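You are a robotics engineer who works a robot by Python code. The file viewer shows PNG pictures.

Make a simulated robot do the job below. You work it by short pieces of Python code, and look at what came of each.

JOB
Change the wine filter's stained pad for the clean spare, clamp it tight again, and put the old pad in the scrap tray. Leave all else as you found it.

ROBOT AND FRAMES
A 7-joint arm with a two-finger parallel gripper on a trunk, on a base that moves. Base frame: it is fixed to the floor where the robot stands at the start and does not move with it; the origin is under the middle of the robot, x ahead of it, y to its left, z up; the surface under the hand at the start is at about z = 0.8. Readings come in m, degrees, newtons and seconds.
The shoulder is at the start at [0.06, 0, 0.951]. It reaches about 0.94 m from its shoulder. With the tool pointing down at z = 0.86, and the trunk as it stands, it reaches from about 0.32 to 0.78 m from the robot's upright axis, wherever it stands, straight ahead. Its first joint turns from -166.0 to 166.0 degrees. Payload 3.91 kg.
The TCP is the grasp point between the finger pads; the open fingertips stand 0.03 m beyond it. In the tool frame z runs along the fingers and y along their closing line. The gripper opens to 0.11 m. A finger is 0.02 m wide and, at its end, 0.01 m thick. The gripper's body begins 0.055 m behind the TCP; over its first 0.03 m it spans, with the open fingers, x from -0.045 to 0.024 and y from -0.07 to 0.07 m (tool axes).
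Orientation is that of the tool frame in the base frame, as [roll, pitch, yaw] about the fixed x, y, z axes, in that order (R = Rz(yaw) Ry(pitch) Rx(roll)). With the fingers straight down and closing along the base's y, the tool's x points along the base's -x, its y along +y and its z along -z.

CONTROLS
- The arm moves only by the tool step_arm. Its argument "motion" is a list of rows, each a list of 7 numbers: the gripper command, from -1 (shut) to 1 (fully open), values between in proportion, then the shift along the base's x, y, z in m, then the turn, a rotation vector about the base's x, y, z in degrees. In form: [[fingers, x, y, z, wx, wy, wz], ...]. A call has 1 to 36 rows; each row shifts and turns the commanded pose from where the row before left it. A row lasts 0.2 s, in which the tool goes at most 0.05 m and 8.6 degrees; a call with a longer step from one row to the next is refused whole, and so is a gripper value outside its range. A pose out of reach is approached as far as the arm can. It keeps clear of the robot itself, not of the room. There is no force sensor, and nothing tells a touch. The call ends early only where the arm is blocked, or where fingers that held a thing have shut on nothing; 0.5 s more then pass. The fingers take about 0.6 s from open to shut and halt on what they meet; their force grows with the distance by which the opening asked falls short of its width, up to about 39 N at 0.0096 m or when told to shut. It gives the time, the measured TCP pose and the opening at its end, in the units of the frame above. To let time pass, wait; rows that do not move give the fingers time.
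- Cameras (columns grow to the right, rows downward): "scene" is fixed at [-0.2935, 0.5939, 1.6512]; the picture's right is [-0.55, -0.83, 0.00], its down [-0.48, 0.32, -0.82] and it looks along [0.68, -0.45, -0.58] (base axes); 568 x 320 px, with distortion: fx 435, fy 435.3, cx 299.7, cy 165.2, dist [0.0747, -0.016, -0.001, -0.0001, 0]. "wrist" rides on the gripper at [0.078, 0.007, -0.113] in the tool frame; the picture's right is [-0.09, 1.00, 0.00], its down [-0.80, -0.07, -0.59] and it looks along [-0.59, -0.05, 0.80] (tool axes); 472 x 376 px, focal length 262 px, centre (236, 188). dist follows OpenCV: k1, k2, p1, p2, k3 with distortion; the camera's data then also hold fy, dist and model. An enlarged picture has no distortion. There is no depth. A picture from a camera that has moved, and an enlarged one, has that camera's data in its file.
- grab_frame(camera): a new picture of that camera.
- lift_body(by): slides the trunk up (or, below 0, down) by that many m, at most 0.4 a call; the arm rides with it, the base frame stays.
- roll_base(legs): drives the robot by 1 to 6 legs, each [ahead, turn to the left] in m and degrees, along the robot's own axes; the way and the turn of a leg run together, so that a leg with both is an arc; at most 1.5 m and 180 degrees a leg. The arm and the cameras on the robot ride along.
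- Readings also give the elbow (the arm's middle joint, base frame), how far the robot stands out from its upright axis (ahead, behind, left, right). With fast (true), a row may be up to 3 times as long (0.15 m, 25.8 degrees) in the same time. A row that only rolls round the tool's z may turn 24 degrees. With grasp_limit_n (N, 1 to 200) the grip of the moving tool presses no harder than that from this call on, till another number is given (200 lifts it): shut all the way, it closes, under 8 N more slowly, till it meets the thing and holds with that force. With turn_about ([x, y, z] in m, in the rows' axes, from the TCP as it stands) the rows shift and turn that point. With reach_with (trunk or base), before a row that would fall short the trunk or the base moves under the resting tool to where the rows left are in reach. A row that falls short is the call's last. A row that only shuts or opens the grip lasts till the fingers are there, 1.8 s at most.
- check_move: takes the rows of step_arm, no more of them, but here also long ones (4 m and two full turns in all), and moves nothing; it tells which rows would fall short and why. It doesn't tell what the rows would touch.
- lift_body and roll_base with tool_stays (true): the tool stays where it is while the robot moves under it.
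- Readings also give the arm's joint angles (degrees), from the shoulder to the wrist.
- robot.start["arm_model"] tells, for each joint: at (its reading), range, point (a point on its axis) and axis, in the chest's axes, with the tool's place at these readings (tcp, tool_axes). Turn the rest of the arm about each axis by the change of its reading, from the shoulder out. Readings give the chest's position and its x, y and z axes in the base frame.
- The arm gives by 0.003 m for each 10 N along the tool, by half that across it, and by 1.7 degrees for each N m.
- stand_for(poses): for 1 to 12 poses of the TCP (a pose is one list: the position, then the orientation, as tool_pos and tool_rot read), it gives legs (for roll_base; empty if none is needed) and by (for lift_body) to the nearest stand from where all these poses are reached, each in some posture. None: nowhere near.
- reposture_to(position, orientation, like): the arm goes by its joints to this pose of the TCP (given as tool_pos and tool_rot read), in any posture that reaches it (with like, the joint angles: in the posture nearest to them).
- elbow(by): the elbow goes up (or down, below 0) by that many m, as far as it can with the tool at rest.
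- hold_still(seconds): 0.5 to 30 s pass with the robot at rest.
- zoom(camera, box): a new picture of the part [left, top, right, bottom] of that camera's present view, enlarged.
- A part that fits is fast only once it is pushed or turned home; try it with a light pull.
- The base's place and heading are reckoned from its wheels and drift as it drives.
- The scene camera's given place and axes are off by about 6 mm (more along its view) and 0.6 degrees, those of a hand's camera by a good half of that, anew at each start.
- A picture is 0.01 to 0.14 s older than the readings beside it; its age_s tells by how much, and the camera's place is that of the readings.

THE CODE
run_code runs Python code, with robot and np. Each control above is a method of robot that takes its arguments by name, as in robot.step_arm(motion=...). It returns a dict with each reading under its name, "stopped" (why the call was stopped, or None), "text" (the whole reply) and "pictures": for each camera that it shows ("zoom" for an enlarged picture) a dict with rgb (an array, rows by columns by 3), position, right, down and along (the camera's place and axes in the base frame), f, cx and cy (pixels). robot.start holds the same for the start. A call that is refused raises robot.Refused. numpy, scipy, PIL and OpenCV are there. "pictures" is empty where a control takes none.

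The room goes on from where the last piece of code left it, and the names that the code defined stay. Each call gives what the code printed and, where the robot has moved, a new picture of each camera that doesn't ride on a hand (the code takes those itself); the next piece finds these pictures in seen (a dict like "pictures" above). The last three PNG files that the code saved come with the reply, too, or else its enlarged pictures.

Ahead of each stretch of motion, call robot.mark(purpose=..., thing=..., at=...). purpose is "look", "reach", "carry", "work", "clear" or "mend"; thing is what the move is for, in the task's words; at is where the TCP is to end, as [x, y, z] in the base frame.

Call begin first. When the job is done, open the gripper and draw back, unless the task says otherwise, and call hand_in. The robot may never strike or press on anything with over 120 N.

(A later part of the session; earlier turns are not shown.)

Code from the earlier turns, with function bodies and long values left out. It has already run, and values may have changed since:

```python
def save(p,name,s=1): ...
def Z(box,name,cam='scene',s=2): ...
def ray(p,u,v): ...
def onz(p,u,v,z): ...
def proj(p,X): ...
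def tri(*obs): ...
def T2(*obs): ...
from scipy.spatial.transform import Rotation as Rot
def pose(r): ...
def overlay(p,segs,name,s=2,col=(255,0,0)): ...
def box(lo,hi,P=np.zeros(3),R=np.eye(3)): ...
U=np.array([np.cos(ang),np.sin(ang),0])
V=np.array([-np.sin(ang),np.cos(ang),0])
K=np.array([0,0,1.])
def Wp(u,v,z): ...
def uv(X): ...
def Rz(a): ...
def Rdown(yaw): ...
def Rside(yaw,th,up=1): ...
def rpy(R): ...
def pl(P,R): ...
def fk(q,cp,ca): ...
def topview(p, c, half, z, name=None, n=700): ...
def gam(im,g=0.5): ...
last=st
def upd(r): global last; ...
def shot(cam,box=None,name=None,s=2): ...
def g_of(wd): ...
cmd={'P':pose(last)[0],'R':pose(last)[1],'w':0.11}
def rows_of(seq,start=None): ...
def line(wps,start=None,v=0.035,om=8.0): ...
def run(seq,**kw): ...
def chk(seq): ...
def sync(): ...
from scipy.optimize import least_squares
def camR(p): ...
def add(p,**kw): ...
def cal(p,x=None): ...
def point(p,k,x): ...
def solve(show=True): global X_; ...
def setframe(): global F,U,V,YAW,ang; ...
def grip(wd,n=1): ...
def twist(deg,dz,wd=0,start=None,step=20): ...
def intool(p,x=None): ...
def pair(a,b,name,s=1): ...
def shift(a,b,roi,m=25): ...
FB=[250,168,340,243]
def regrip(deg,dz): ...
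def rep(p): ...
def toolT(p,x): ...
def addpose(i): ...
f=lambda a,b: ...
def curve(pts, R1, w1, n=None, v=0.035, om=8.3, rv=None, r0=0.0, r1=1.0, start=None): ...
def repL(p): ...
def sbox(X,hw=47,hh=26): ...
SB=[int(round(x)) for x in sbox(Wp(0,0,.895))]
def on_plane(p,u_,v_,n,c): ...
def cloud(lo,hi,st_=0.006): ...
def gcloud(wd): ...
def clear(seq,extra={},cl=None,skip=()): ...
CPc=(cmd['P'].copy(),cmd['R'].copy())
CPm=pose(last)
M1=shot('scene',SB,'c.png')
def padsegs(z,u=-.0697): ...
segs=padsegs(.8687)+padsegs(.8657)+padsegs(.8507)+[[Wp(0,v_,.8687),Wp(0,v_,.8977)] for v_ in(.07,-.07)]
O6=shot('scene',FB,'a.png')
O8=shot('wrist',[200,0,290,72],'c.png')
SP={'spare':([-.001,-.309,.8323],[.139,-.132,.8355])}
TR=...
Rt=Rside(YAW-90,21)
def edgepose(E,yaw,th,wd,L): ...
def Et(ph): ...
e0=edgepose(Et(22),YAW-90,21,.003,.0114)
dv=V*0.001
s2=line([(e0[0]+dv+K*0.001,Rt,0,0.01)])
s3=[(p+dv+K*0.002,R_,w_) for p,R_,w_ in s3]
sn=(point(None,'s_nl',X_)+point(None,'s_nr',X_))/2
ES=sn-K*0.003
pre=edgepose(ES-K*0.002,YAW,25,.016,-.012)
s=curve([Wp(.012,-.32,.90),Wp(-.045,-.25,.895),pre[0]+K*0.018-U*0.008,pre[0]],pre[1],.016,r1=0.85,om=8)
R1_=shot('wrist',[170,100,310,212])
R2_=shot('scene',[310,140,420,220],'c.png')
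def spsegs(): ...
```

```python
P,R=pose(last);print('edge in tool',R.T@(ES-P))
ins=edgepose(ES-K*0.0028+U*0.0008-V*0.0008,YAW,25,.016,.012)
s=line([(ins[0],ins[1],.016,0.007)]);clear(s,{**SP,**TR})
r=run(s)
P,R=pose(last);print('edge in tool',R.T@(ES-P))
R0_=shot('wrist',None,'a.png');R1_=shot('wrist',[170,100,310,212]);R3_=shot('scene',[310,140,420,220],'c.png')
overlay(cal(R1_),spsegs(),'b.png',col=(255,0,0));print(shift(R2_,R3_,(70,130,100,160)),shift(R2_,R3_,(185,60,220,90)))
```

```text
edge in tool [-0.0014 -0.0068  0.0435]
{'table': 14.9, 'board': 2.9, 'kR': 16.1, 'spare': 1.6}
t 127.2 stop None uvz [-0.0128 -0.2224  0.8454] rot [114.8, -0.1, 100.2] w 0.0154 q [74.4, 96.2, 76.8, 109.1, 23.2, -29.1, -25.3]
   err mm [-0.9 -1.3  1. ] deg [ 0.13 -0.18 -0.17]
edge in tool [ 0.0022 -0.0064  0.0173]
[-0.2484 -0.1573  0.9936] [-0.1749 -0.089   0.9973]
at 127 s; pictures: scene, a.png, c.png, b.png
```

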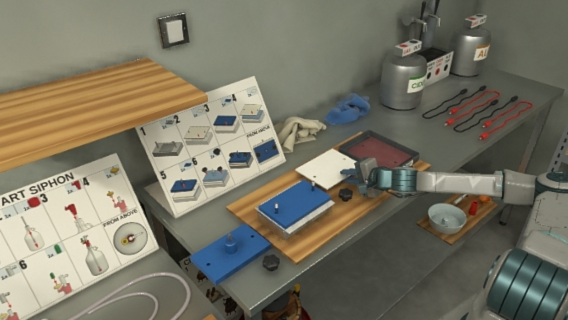

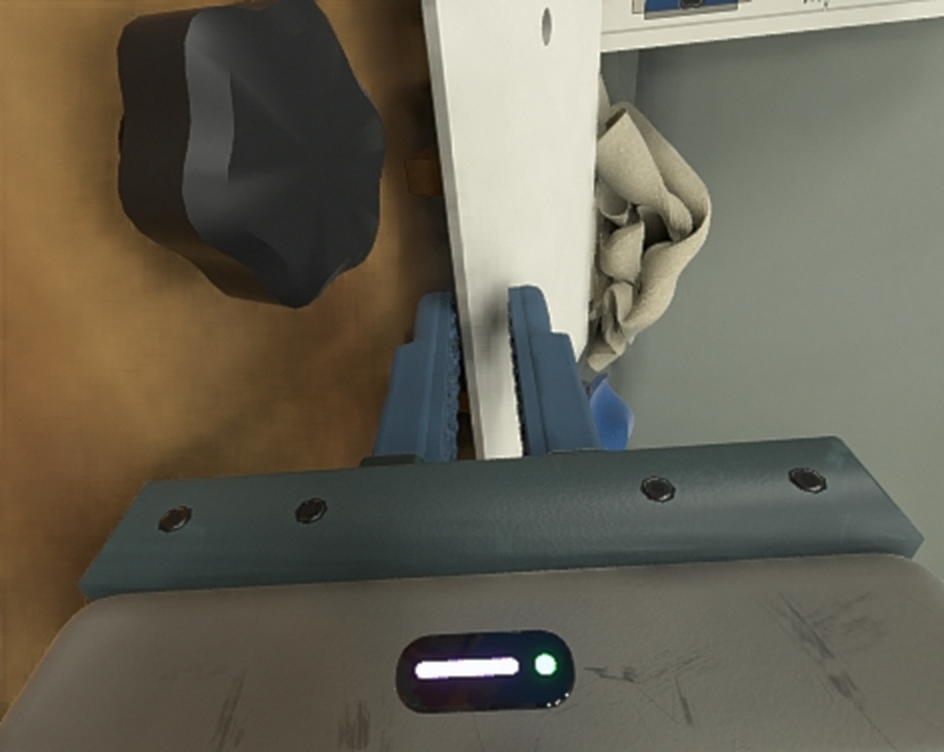

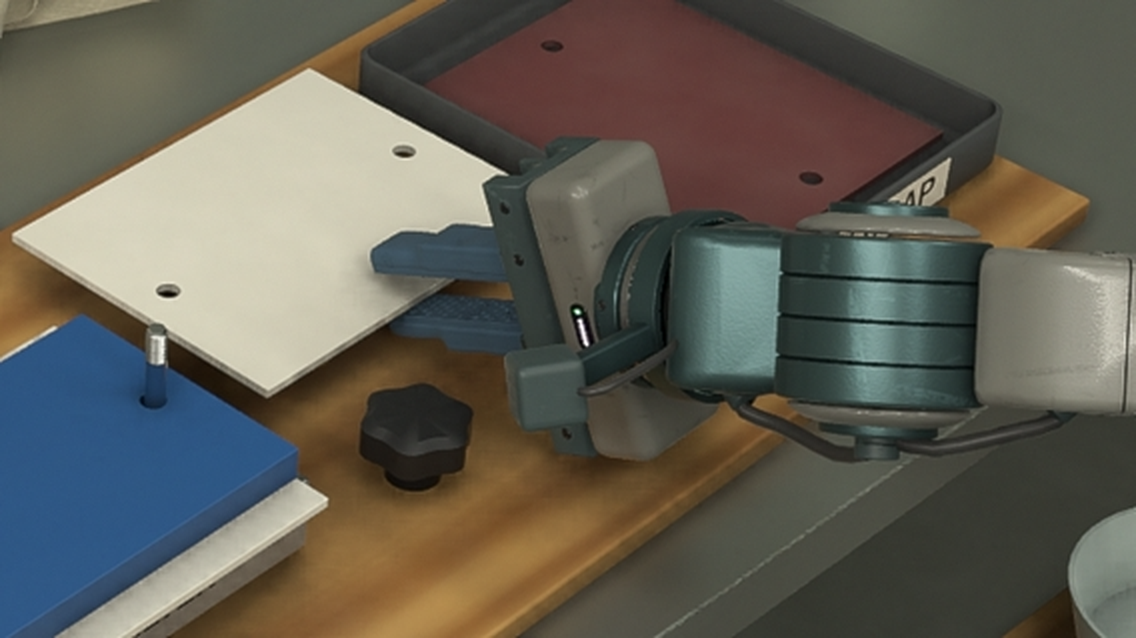

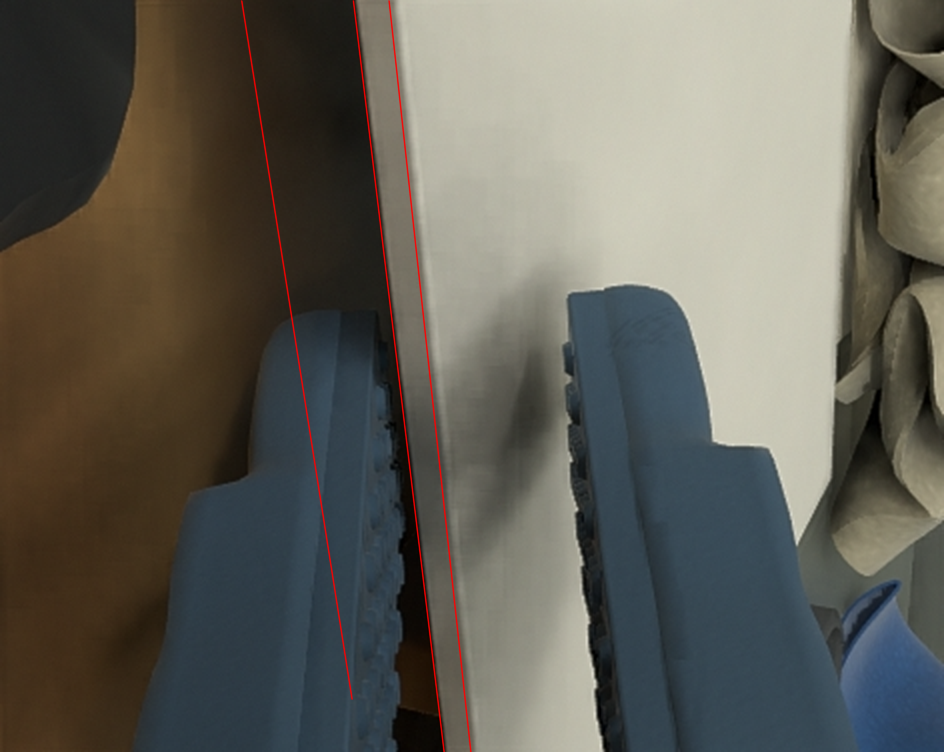

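```python
def Es(ph): a=np.radians(ph);return ES+U*0.0005-V*0.0006-K*0.0008+0.123*((1-np.cos(a))*U+np.sin(a)*K)
fin=edgepose(Es(13),YAW,12,.003,.0115)
s=[edgepose(Es(10*t),YAW,25-13*t,.016,.0118) for t in (0.05,0.2,0.4,0.6,0.8)]+[(fin[0],fin[1],.016)]
print(uv(edgepose(Es(10),YAW,12,.016,.0118)[0]),uv(fin[0]))
clear(s,TR);chk(s)
r=run(s)
R0_=shot('wrist',None,'a.png');R3_=shot('scene',[310,135,420,215],'c.png')
```

```text
[-0.0135 -0.2208  0.8645] [-0.0139 -0.2208  0.8645]
{'table': 18.2, 'board': 6.2, 'kR': 16.0}
every row is in reach
t 128.7 stop None uvz [-0.014  -0.222   0.8654] rot [101.7, 0.0, 100.3] w 0.0158 q [78.7, 109.3, 82.4, 110.5, 7.3, -25.8, -25.5]
   err mm [-0.1 -1.2  0.9] deg [ 0.05 -0.3  -0.07]
at 129 s; pictures: scene, a.png, c.png
```

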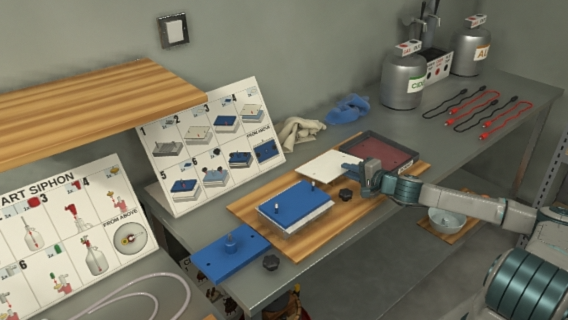

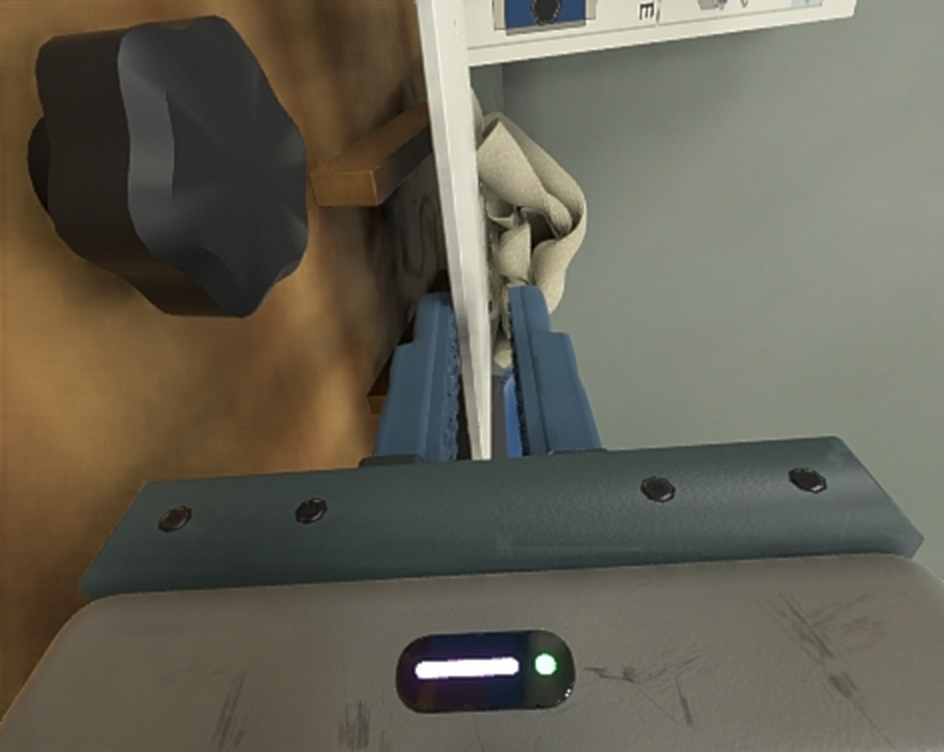

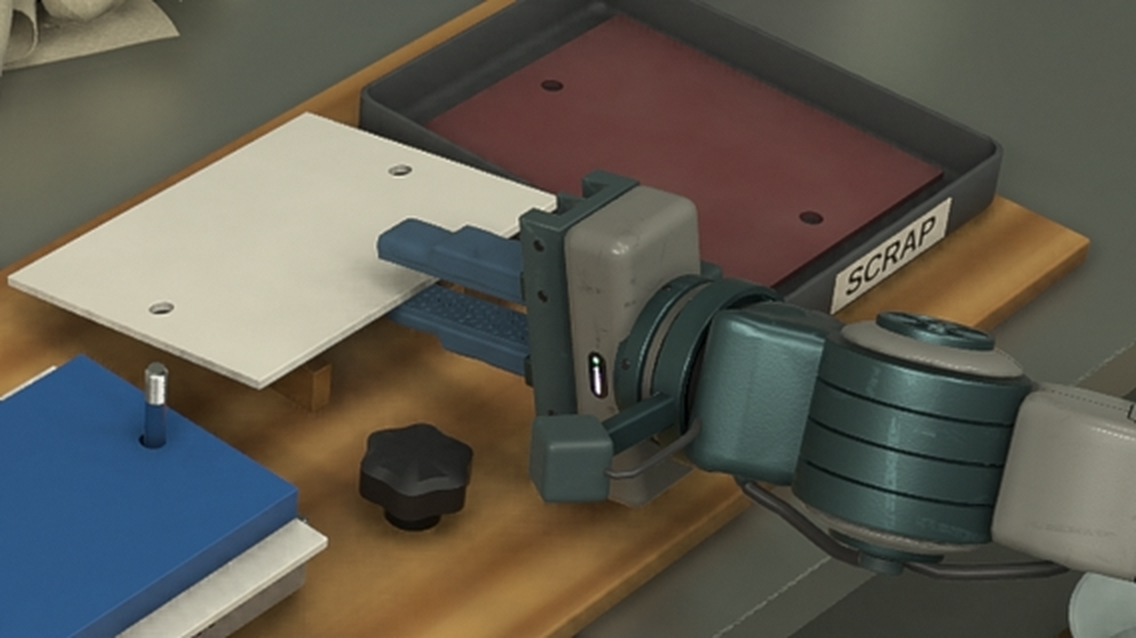

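```python
PL={'nl':(-.0697,.0878),'nr':(-.0697,-.0878),'fl':(.0697,.0878),'fr':(.0697,-.0878),'hl':(0,.0701),'hr':(0,-.0701)}
def padT(x): return Wp(*x[:3]),Rz(YAW)@Rot.from_euler('xyz',x[3:],degrees=True).as_matrix()
def fitpad(p,pix,x0,prior):
    c=cal(p)
    def res(x):
        P,R=padT(x)
        return np.r_[np.concatenate([(proj(c,P+R@np.r_[PL[k],0])-np.array(v)/2)/0.4 for k,v in pix.items()]),prior(x,P,R)]
    s=least_squares(res,x0,x_scale=[.001]*3+[.5]*3);print('pad',s.x,'res',np.round(s.fun,1));return padT(s.x)
def pr(x,P,R): return [(R[:,2]@(Wp(.1225,-.22,.8323)-P)+.003)/.0005,x[3]/.2]
print('before');fitpad(R2_,dict(fl=(12,236),fr=(309,69),nl=(270,392),hl=(169,291),hr=(405,151)),[.07,-.22,.835,0,0,0],pr)
Pp,Rp=fitpad(R3_,dict(fl=(9,278),fr=(307,112),nl=(260,382),hl=(162,308),hr=(400,170)),[.07,-.22,.845,0,10,0],pr)
P,R=pose(last);print('edge in tool',R.T@(Pp+Rp@np.array([-.0697,0,-.003])-P))
h=last['gripper_width']/2
R4_=shot('scene',[322,150,382,190])
overlay(cal(R4_),box([-.01,h,0],[.01,h+.01,.03],P,R)+box([-.01,-h-.01,0],[.01,-h,.03],P,R)+[[Pp+Rp@np.r_[PL[k],0] for k in ('fl','nl','nr')]],'a.png',col=(255,0,0))
```

```text
before
pad [ 0.0696 -0.2201  0.8355 -0.1489  0.0003  0.1906] res [ 1.5 -0.7 -0.5  0.1 -0.7 -0.9  0.2  1.3 -0.5  0.5 -0.5 -0.7]
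pad [ 0.0736 -0.2208  0.8438 -0.2068  9.8972 -0.3717] res [-0.4 -0.9 -0.8  0.3  0.1 -0.7  0.1  1.1  1.   0.2  0.1 -1. ]
edge in tool [ 0.0017 -0.0085  0.0206]
at 129 s; pictures: a.png
```

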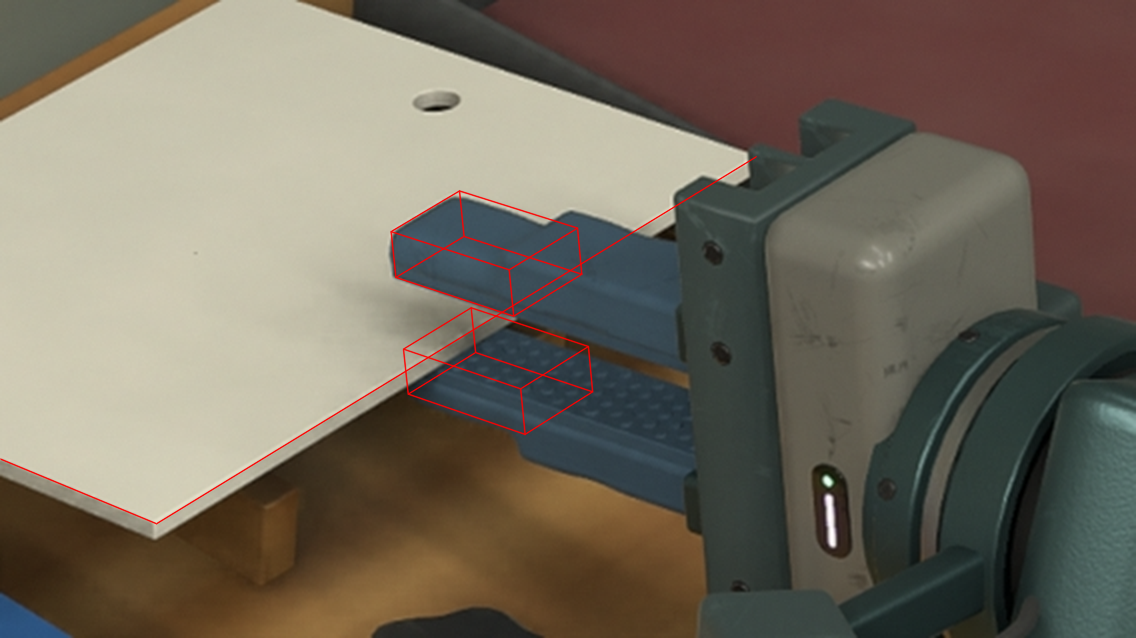

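```python
r=run(grip(0))
PADC=cloud([-.088,-.005,.0206],[.09,.0015,.16])
s=curve([cmd['P']+K*0.035-U*0.004,Wp(-.05,-.18,.935),Wp(-.085,-.06,.935),Wp(-.0895,-.0015,.912)],Rside(YAW+0.4,-1),0,v=0.03,r1=0.5)
clear(s,TR);clear(s,TR,cl=PADC);chk(s+line([(Wp(-.0895,-.0015,.868),s[-1][1],0,.01),(Wp(-.12,-.0015,.868),s[-1][1],0,.01)],start=s[-1]));print(len(s))
R0_=shot('wrist',None,'a.png')
```

```text
t 129.3 stop None uvz [-0.014  -0.2221  0.8655] rot [101.7, 0.0, 100.3] w 0.003 q [78.7, 109.2, 82.4, 110.5, 7.3, -25.8, -25.5]
   err mm [-0.1 -1.3  1. ] deg [ 0.05 -0.3  -0.07]
{'table': 33.8, 'board': 21.8, 'filter': 36.3, 'kR': 16.5}
{'board': 34.7, 'filter': 36.8, 'studL': 10.5, 'studR': 10.5, 'trL': 23.6, 'trF': 23.6}
every row is in reach
13
at 129 s; pictures: scene, a.png
```

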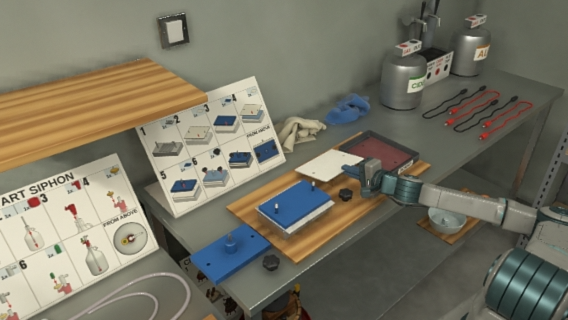

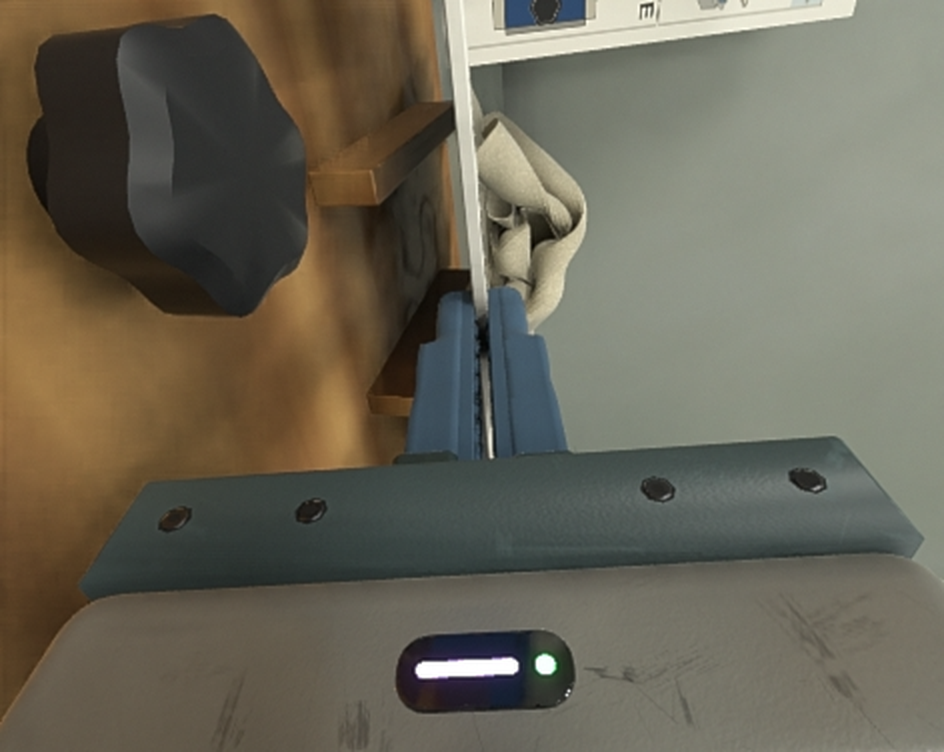

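```python
robot.mark(purpose='carry',thing='clean spare pad',at=[float(x) for x in Wp(-.09,-.0015,.87)])
s=curve([cmd['P']+K*0.035-U*0.004,Wp(-.05,-.18,.935),Wp(-.085,-.06,.935),Wp(-.0895,-.002,.910)],Rside(YAW+0.4,0),0,v=0.028,r1=0.5)
r=run(s)
V0=shot('scene',[248,160,342,226],'a.png');V1=shot('wrist',None,'b.png');V2=shot('wrist',[200,0,290,72],'c.png')
```

```text
t 132.5 stop None uvz [-0.0897 -0.0026  0.9111] rot [89.8, -0.3, 100.9] w 0.003 q [63.3, 101.9, 67.9, 137.9, -27.0, -67.6, 6.2]
   err mm [-0.2 -0.6  1.1] deg [ 0.33 -0.14  0.13]
at 133 s; pictures: scene, a.png, b.png, c.png
```

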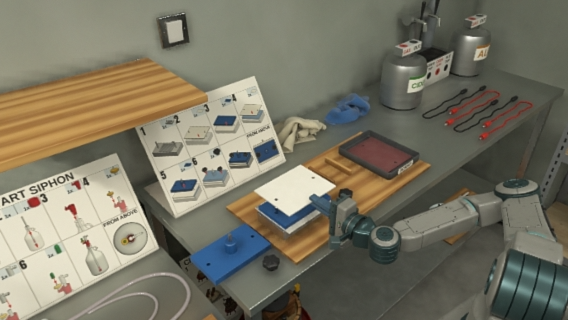

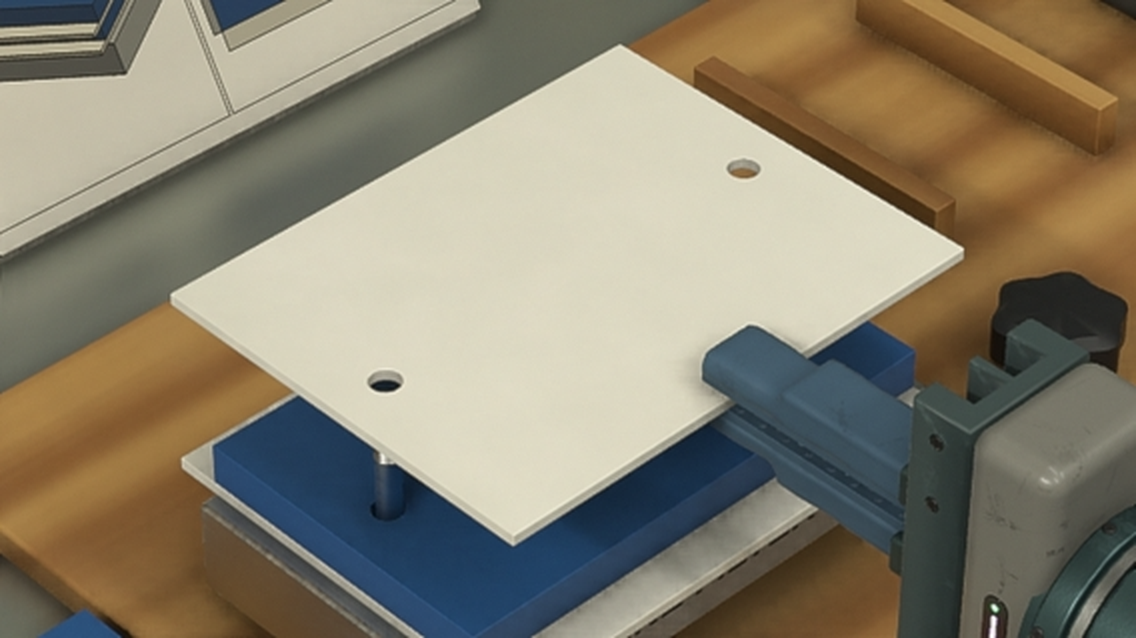

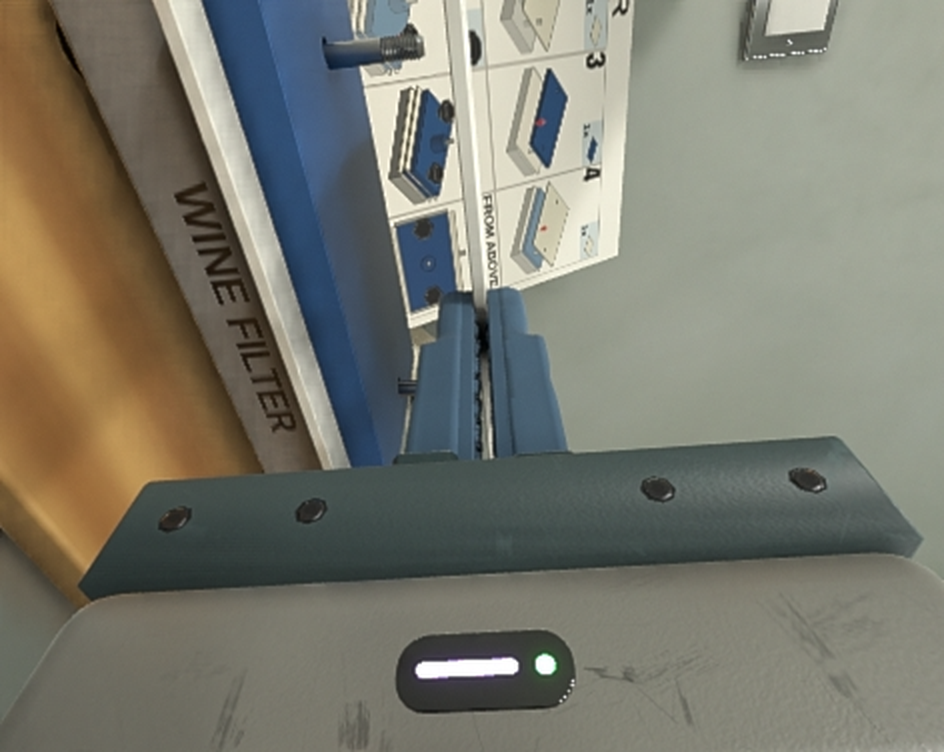

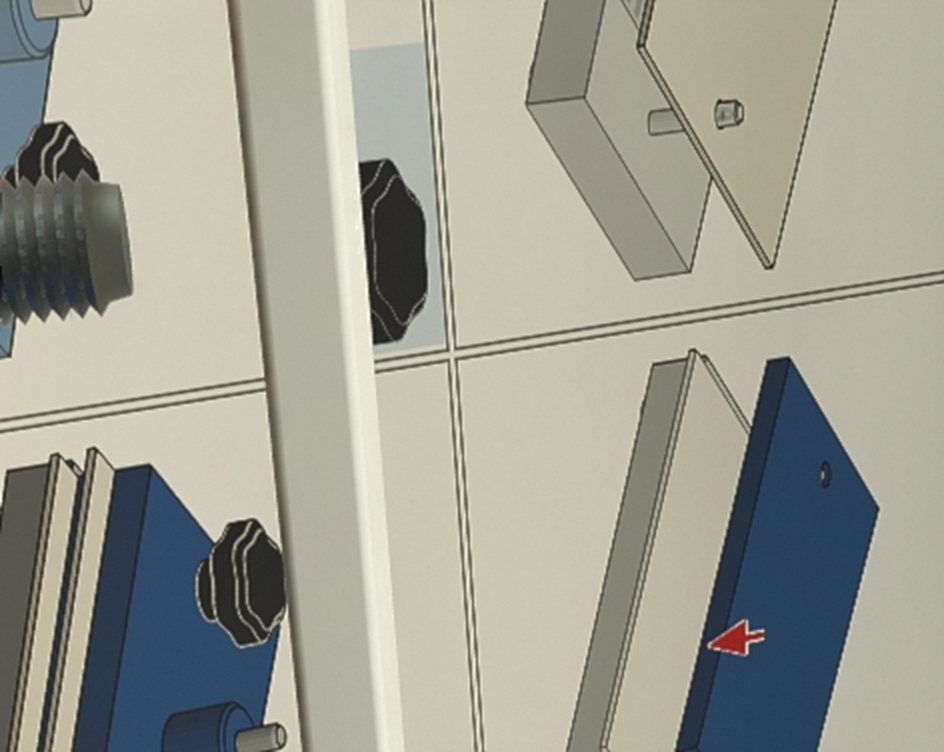

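```python
ZT=X_['zt'][0]
TL=onz(cal(M1),342/2,441/2,ZT);TRr=onz(cal(M1),789/2,175/2,ZT);print('studs',uv(TL),uv(TRr))
ys=on_plane(intool(V2),127/2,241/2,[0,0,1],.0897+0.0006);print('stud in tool',ys, 'old',on_plane(intool(O8),166/2,254/2,[0,0,1],.0898))
for q in [(229,0),(345,0)]: print(on_plane(intool(V2),q[0]/2,q[1]/2,[0,0,1],.0206),on_plane(intool(V2),q[0]/2,q[1]/2,[0,0,1],.16))
zp=ZT+0.0019-ys[1];print('pad top',zp)
P,R=pose(last);roll=R[2,0]*0.14
hl=onz(cal(V0),385.5/2,381/2,zp);hr=onz(cal(V0),743.5/2,168.5/2,zp-roll)
print('hole-stud mm',(uv(hl)-uv(TL))*1000,(uv(hr)-uv(TRr))*1000,roll)
fitpad(V0,dict(fl=(171,294),fr=(621,44),nl=(514,537),nr=(963,249),hl=(385.5,381),hr=(743.5,168.5)),[0,0,.912,0,0,0],lambda x,P,R:[((P+R@np.array([0,.07,0]))[2]-zp)/.0002,x[3]/.5,x[4]/.5])
# the old pad as it came off, as a check of the method
zo=ZT+0.0019-on_plane(intool(O8),166/2,254/2,[0,0,1],.0898)[1]
print('old',(uv(onz(cal(O6),404.5/2,271/2,zo))-uv(TL))*1000,(uv(onz(cal(O6),721.5/2,85.5/2,zo-.0004))-uv(TRr))*1000)
```

```text
studs [0.0001 0.0696 0.8977] [-0.0002 -0.0705  0.8977]
stud in tool [ 0.0701 -0.0131  0.0903] old [ 0.0692 -0.0107  0.0898]
[ 0.0821 -0.0022  0.0206] [ 0.0818 -0.0081  0.16  ]
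[0.0816 0.0025 0.0206] [0.081  0.0013 0.16  ]
pad top 0.9127205730964838
hole-stud mm [-1.9834  1.7881 14.9954] [-0.6788  1.7232 14.2624] 0.00073303493639873
pad [-0.0017  0.0015  0.9125  0.1189 -0.2986  0.2979] res [-0.1 -0.2 -1.4 -0.  -0.4 -0.7  1.2  0.3 -0.4  0.9  1.  -0.3 -0.2  0.2
 -0.6]
old [-0.549   1.7965 12.5831] [-0.6348  2.0698 12.1831]
at 133 s; pictures: none, as the robot has not moved
```

```python
tp=cmd['P']+U*0.001-V*0.0008-K*0.008
r=run(line([(tp,Rz(-0.45)@cmd['R'],0,0.003)]))
V0=shot('scene',SB,'a.png');V2=shot('wrist',[200,0,290,72],'c.png');V3=shot('wrist',[190,150,270,230],'b.png')
```

```text
t 133.5 stop None uvz [-0.0877 -0.0028  0.902 ] rot [89.8, -0.3, 100.5] w 0.003 q [63.1, 102.7, 67.0, 137.2, -28.0, -67.9, 6.4]
   err mm [0.8 0.  0. ] deg [ 0.33 -0.14  0.18]
at 134 s; pictures: scene, a.png, c.png, b.png
```

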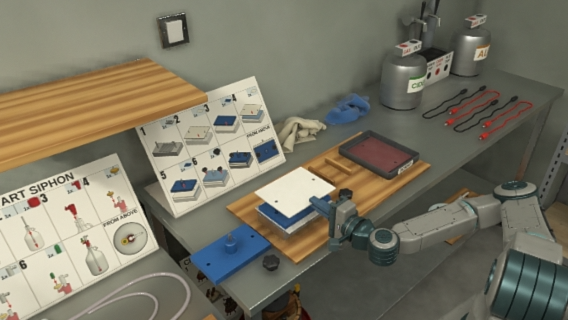

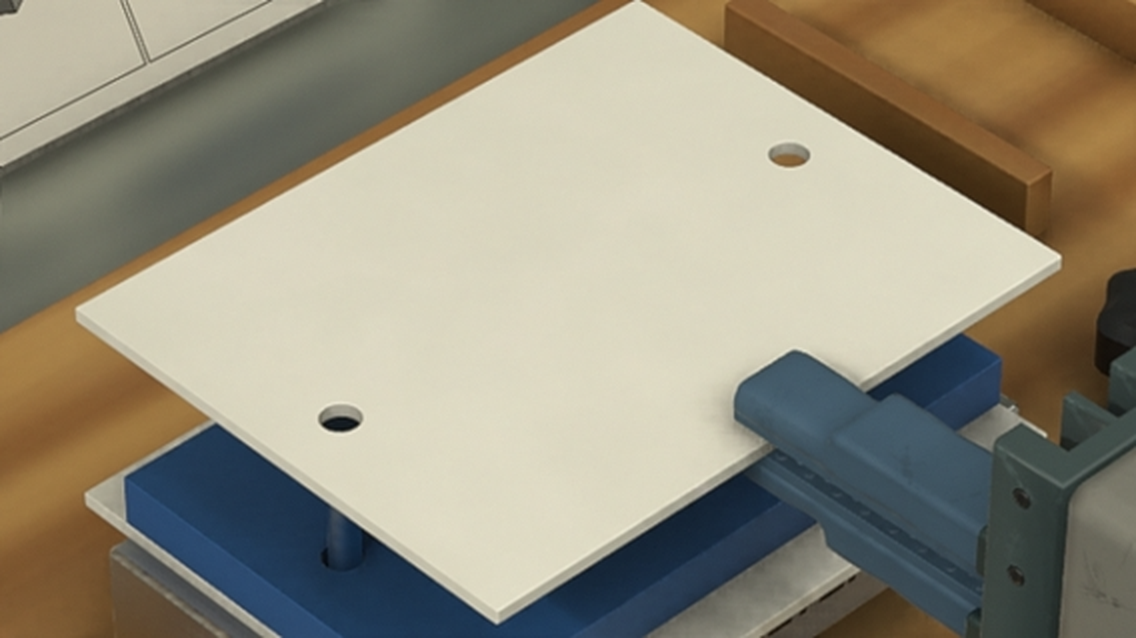

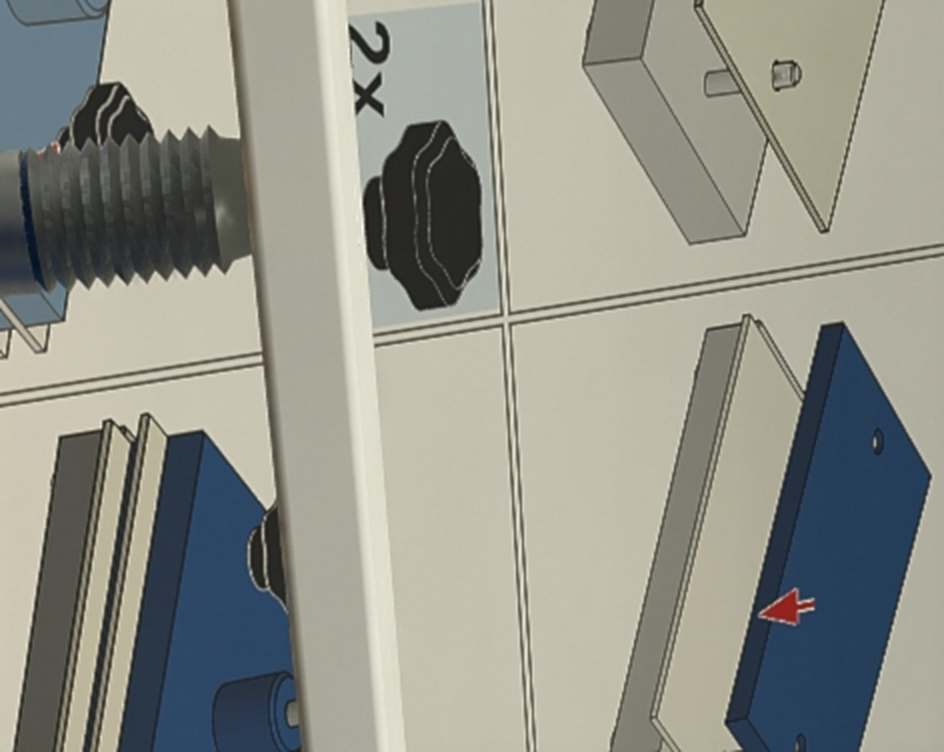

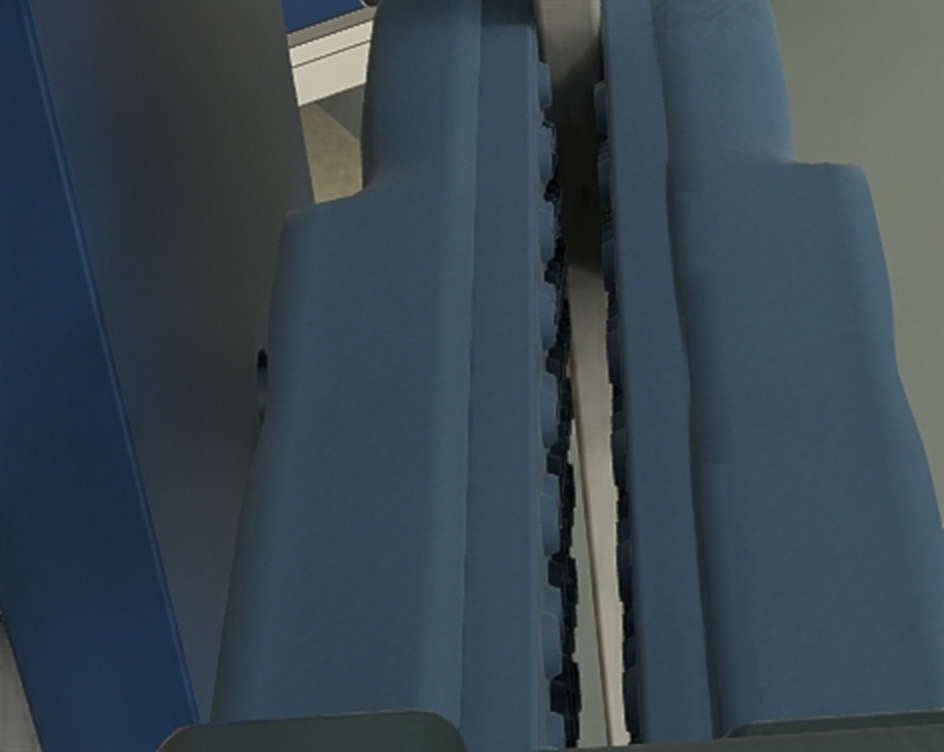

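```python
ys=on_plane(intool(V2),253/2,194/2,[0,0,1],.0885);print(ys)
zp=ZT+0.0015-ys[1]
hl=onz(cal(V0),340.5/2,418/2,zp);hr=onz(cal(V0),789.5/2,155/2,zp-0.0005)
print('hole-stud mm',(uv(hl)-uv(TL))*1000,(uv(hr)-uv(TRr))*1000)
```

```text
[ 0.072  -0.0048  0.0885]
hole-stud mm [ 0.3973 -0.1234  6.2515] [ 0.1339 -0.1086  5.7515]
at 134 s; pictures: none, as the robot has not moved
```

```python
r=run(line([(cmd['P']-K*0.010-U*0.0002,cmd['R'],0,0.0025)]))
V0=shot('scene',SB,'a.png');V2=shot('wrist',[200,0,290,72],'c.png')
```

```text
t 134.8 stop None uvz [-0.0898 -0.0036  0.8935] rot [89.7, -0.3, 100.9] w 0.003 q [63.7, 103.4, 65.5, 136.4, -30.2, -66.8, 7.4]
   err mm [-1.1 -0.8  1.5] deg [ 0.35 -0.24  0.58]
at 135 s; pictures: scene, a.png, c.png
```

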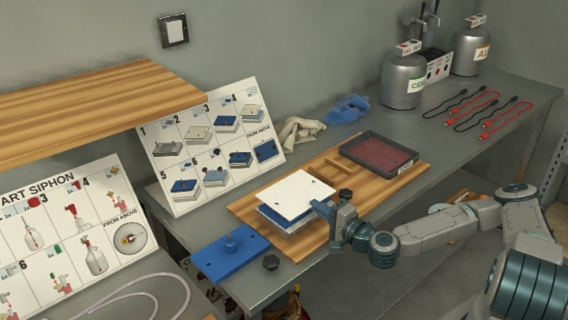

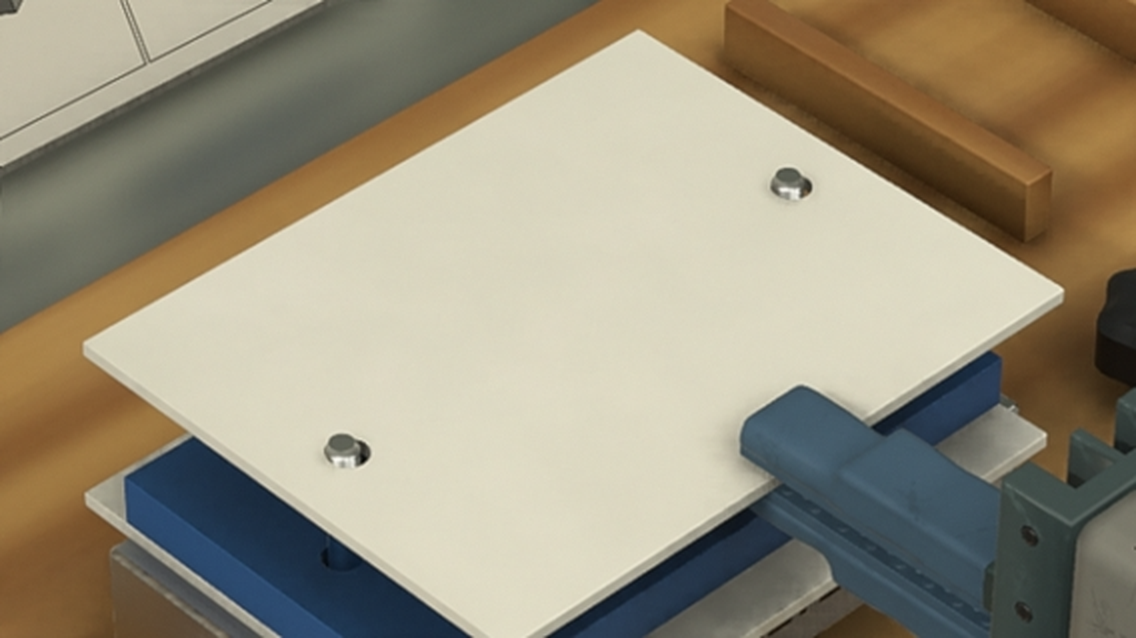

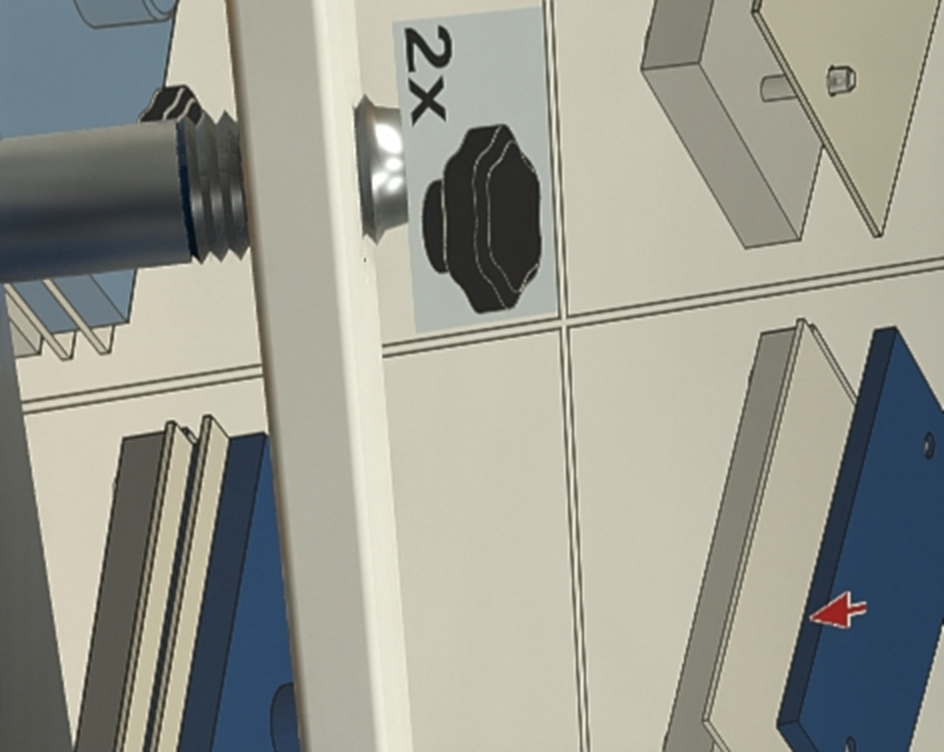

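```python
tp=cmd['P']+U*0.0006+V*0.0004;tp[2]=0.8684
r=run(line([(tp,Rz(-0.15)@cmd['R'],0,0.005)]))
V0=shot('scene',FB,'a.png');V2=shot('wrist',[190,115,290,195]);overlay(cal(V2),segs,'b.png',col=(255,255,0))
```

```text
t 136.5 stop None uvz [-0.0892 -0.002   0.8687] rot [89.9, -0.3, 100.3] w 0.0029 q [61.6, 102.4, 61.5, 134.3, -33.4, -68.9, 11.7]
   err mm [-1.1  0.4  0.3] deg [ 0.31 -0.05  0.13]
at 137 s; pictures: scene, a.png, b.png
```

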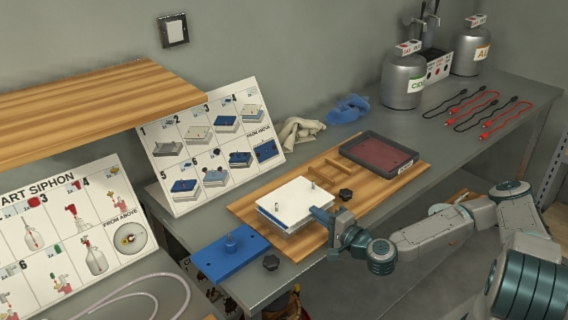

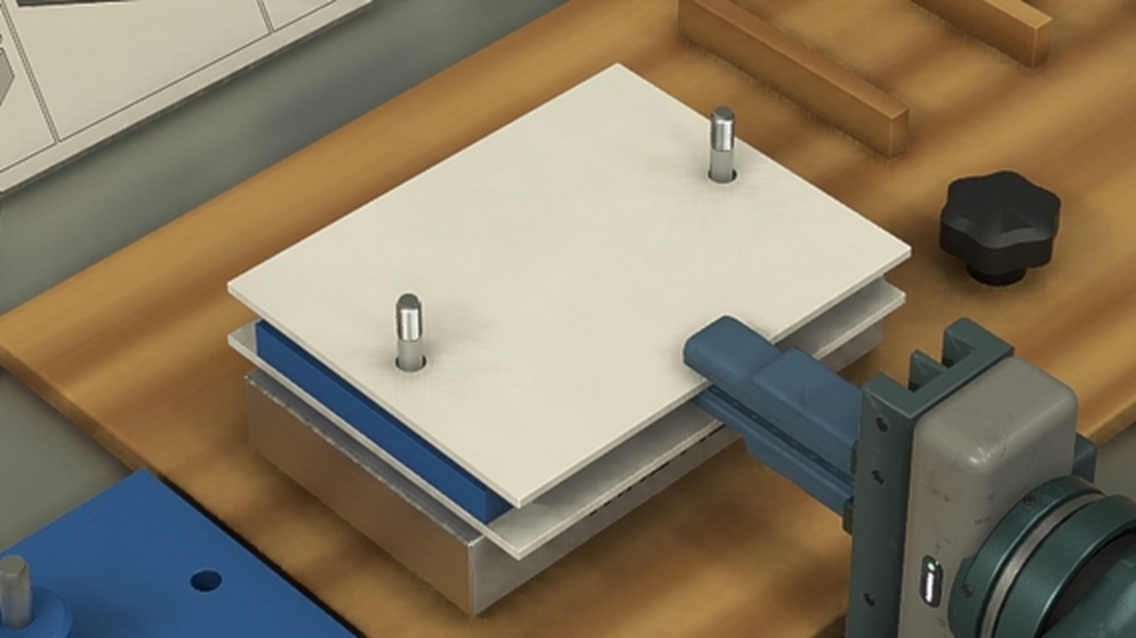

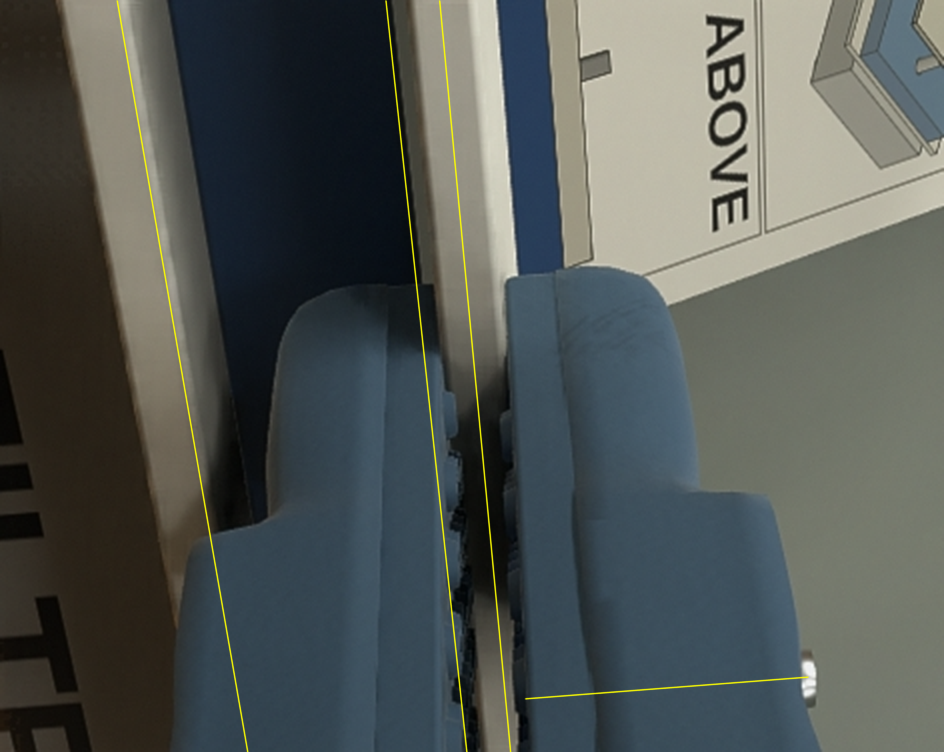

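```python
robot.mark(purpose='clear',thing='clean spare pad',at=[float(x) for x in cmd['P']-U*0.024])
p1=cmd['P']+K*0.0004
r=run(grip(0.0125)+line([(p1-U*0.002,cmd['R'],.0125,.005),(p1-U*0.024,cmd['R'],.0125,.008)],start=(cmd['P'],cmd['R'],.0125)))
V0=shot('scene',FB,'a.png');V2=shot('wrist',None,'b.png')
b=curve([Wp(-.116,.03,.895),Wp(-.10,.12,.935),Wp(-.03,.20,.945),CPc[0]+K*0.06],Rdown(YAW),0.052,r0=0.05,r1=0.95)
b+=line([(CPc[0]+U*0.0005,Rdown(YAW),0.05,0.018)],start=b[-1])
clear(b,{'pad':([-.07,-.088,.865],[.07,.088,.869])});chk(b)
```

```text
t 138.4 stop None uvz [-0.1139 -0.0044  0.87  ] rot [89.9, -0.3, 100.3] w 0.0127 q [64.0, 102.1, 59.3, 138.1, -35.1, -70.5, 11.1]
   err mm [-1.8 -2.   1.2] deg [ 0.31 -0.05  0.13]
{'table': 20.9, 'filter': 28.8, 'lowpad': 16.0, 'cover': 4.5, 'boss': 9.0, 'shelf': 35.4, 'pad': 13.7}
every row is in reach
at 138 s; pictures: scene, a.png, b.png
```

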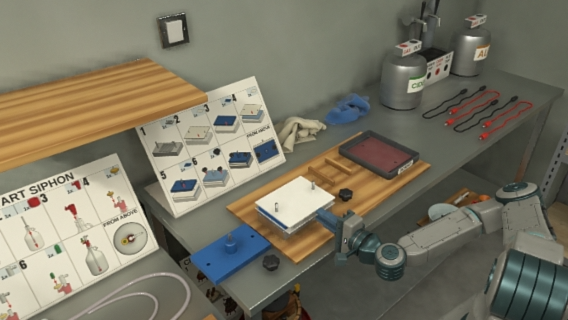

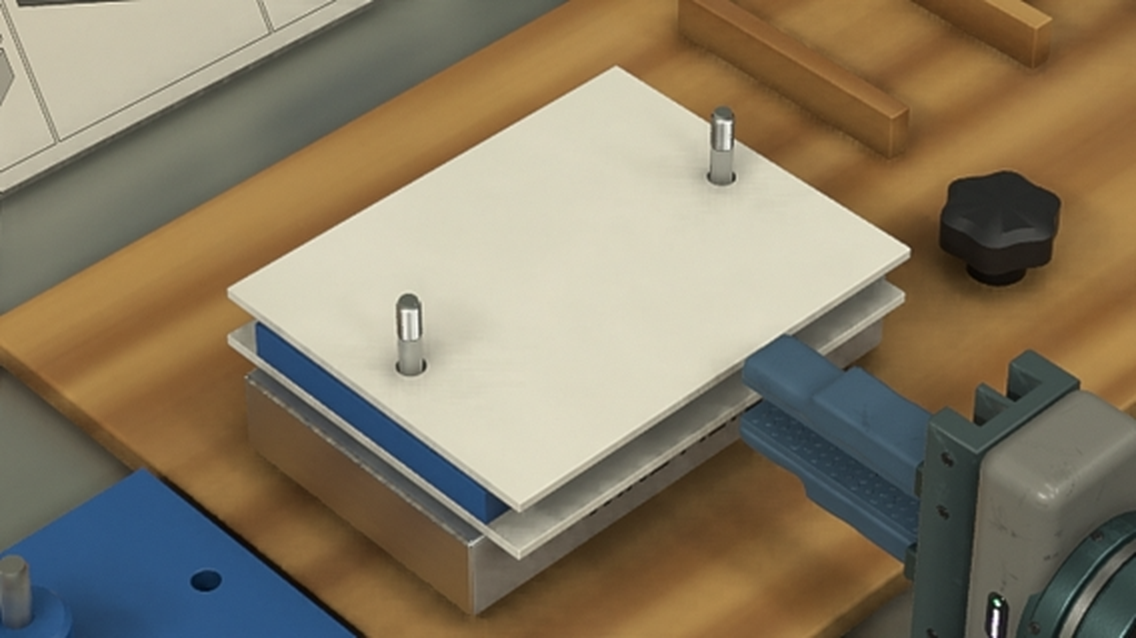

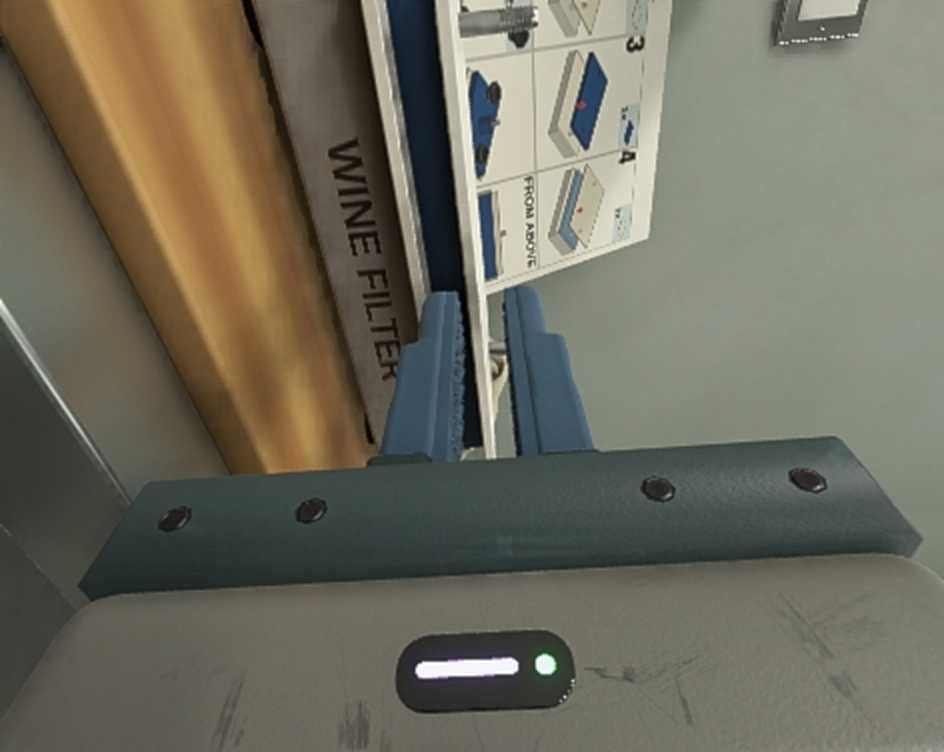

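```python
robot.mark(purpose='reach',thing="filter's cover plate",at=[float(x) for x in CPc[0]])
NP0=V0
b=curve([Wp(-.116,.03,.895),Wp(-.10,.12,.935),Wp(-.03,.20,.945),CPc[0]+K*0.06],Rdown(YAW),0.052,r0=0.05,r1=0.95)
r=run(b)
X0=shot('wrist',None,'a.png');print(proj(cal(X0),CPm[0]+K*(0.9412-0.9234))*2, uv(CPm[0]))
```

```text
t 142.9 stop None uvz [0.0145 0.2141 0.9143] rot [180.0, 0.0, -169.6] w 0.0525 q [-39.3, 52.2, -23.0, 70.5, 20.6, 61.3, 4.4]
   err mm [-1.  -0.9  1.8] deg [0.   0.   0.03]
[484.1286 302.7983] [0.0158 0.2147 0.8544]
at 143 s; pictures: scene, a.png
```

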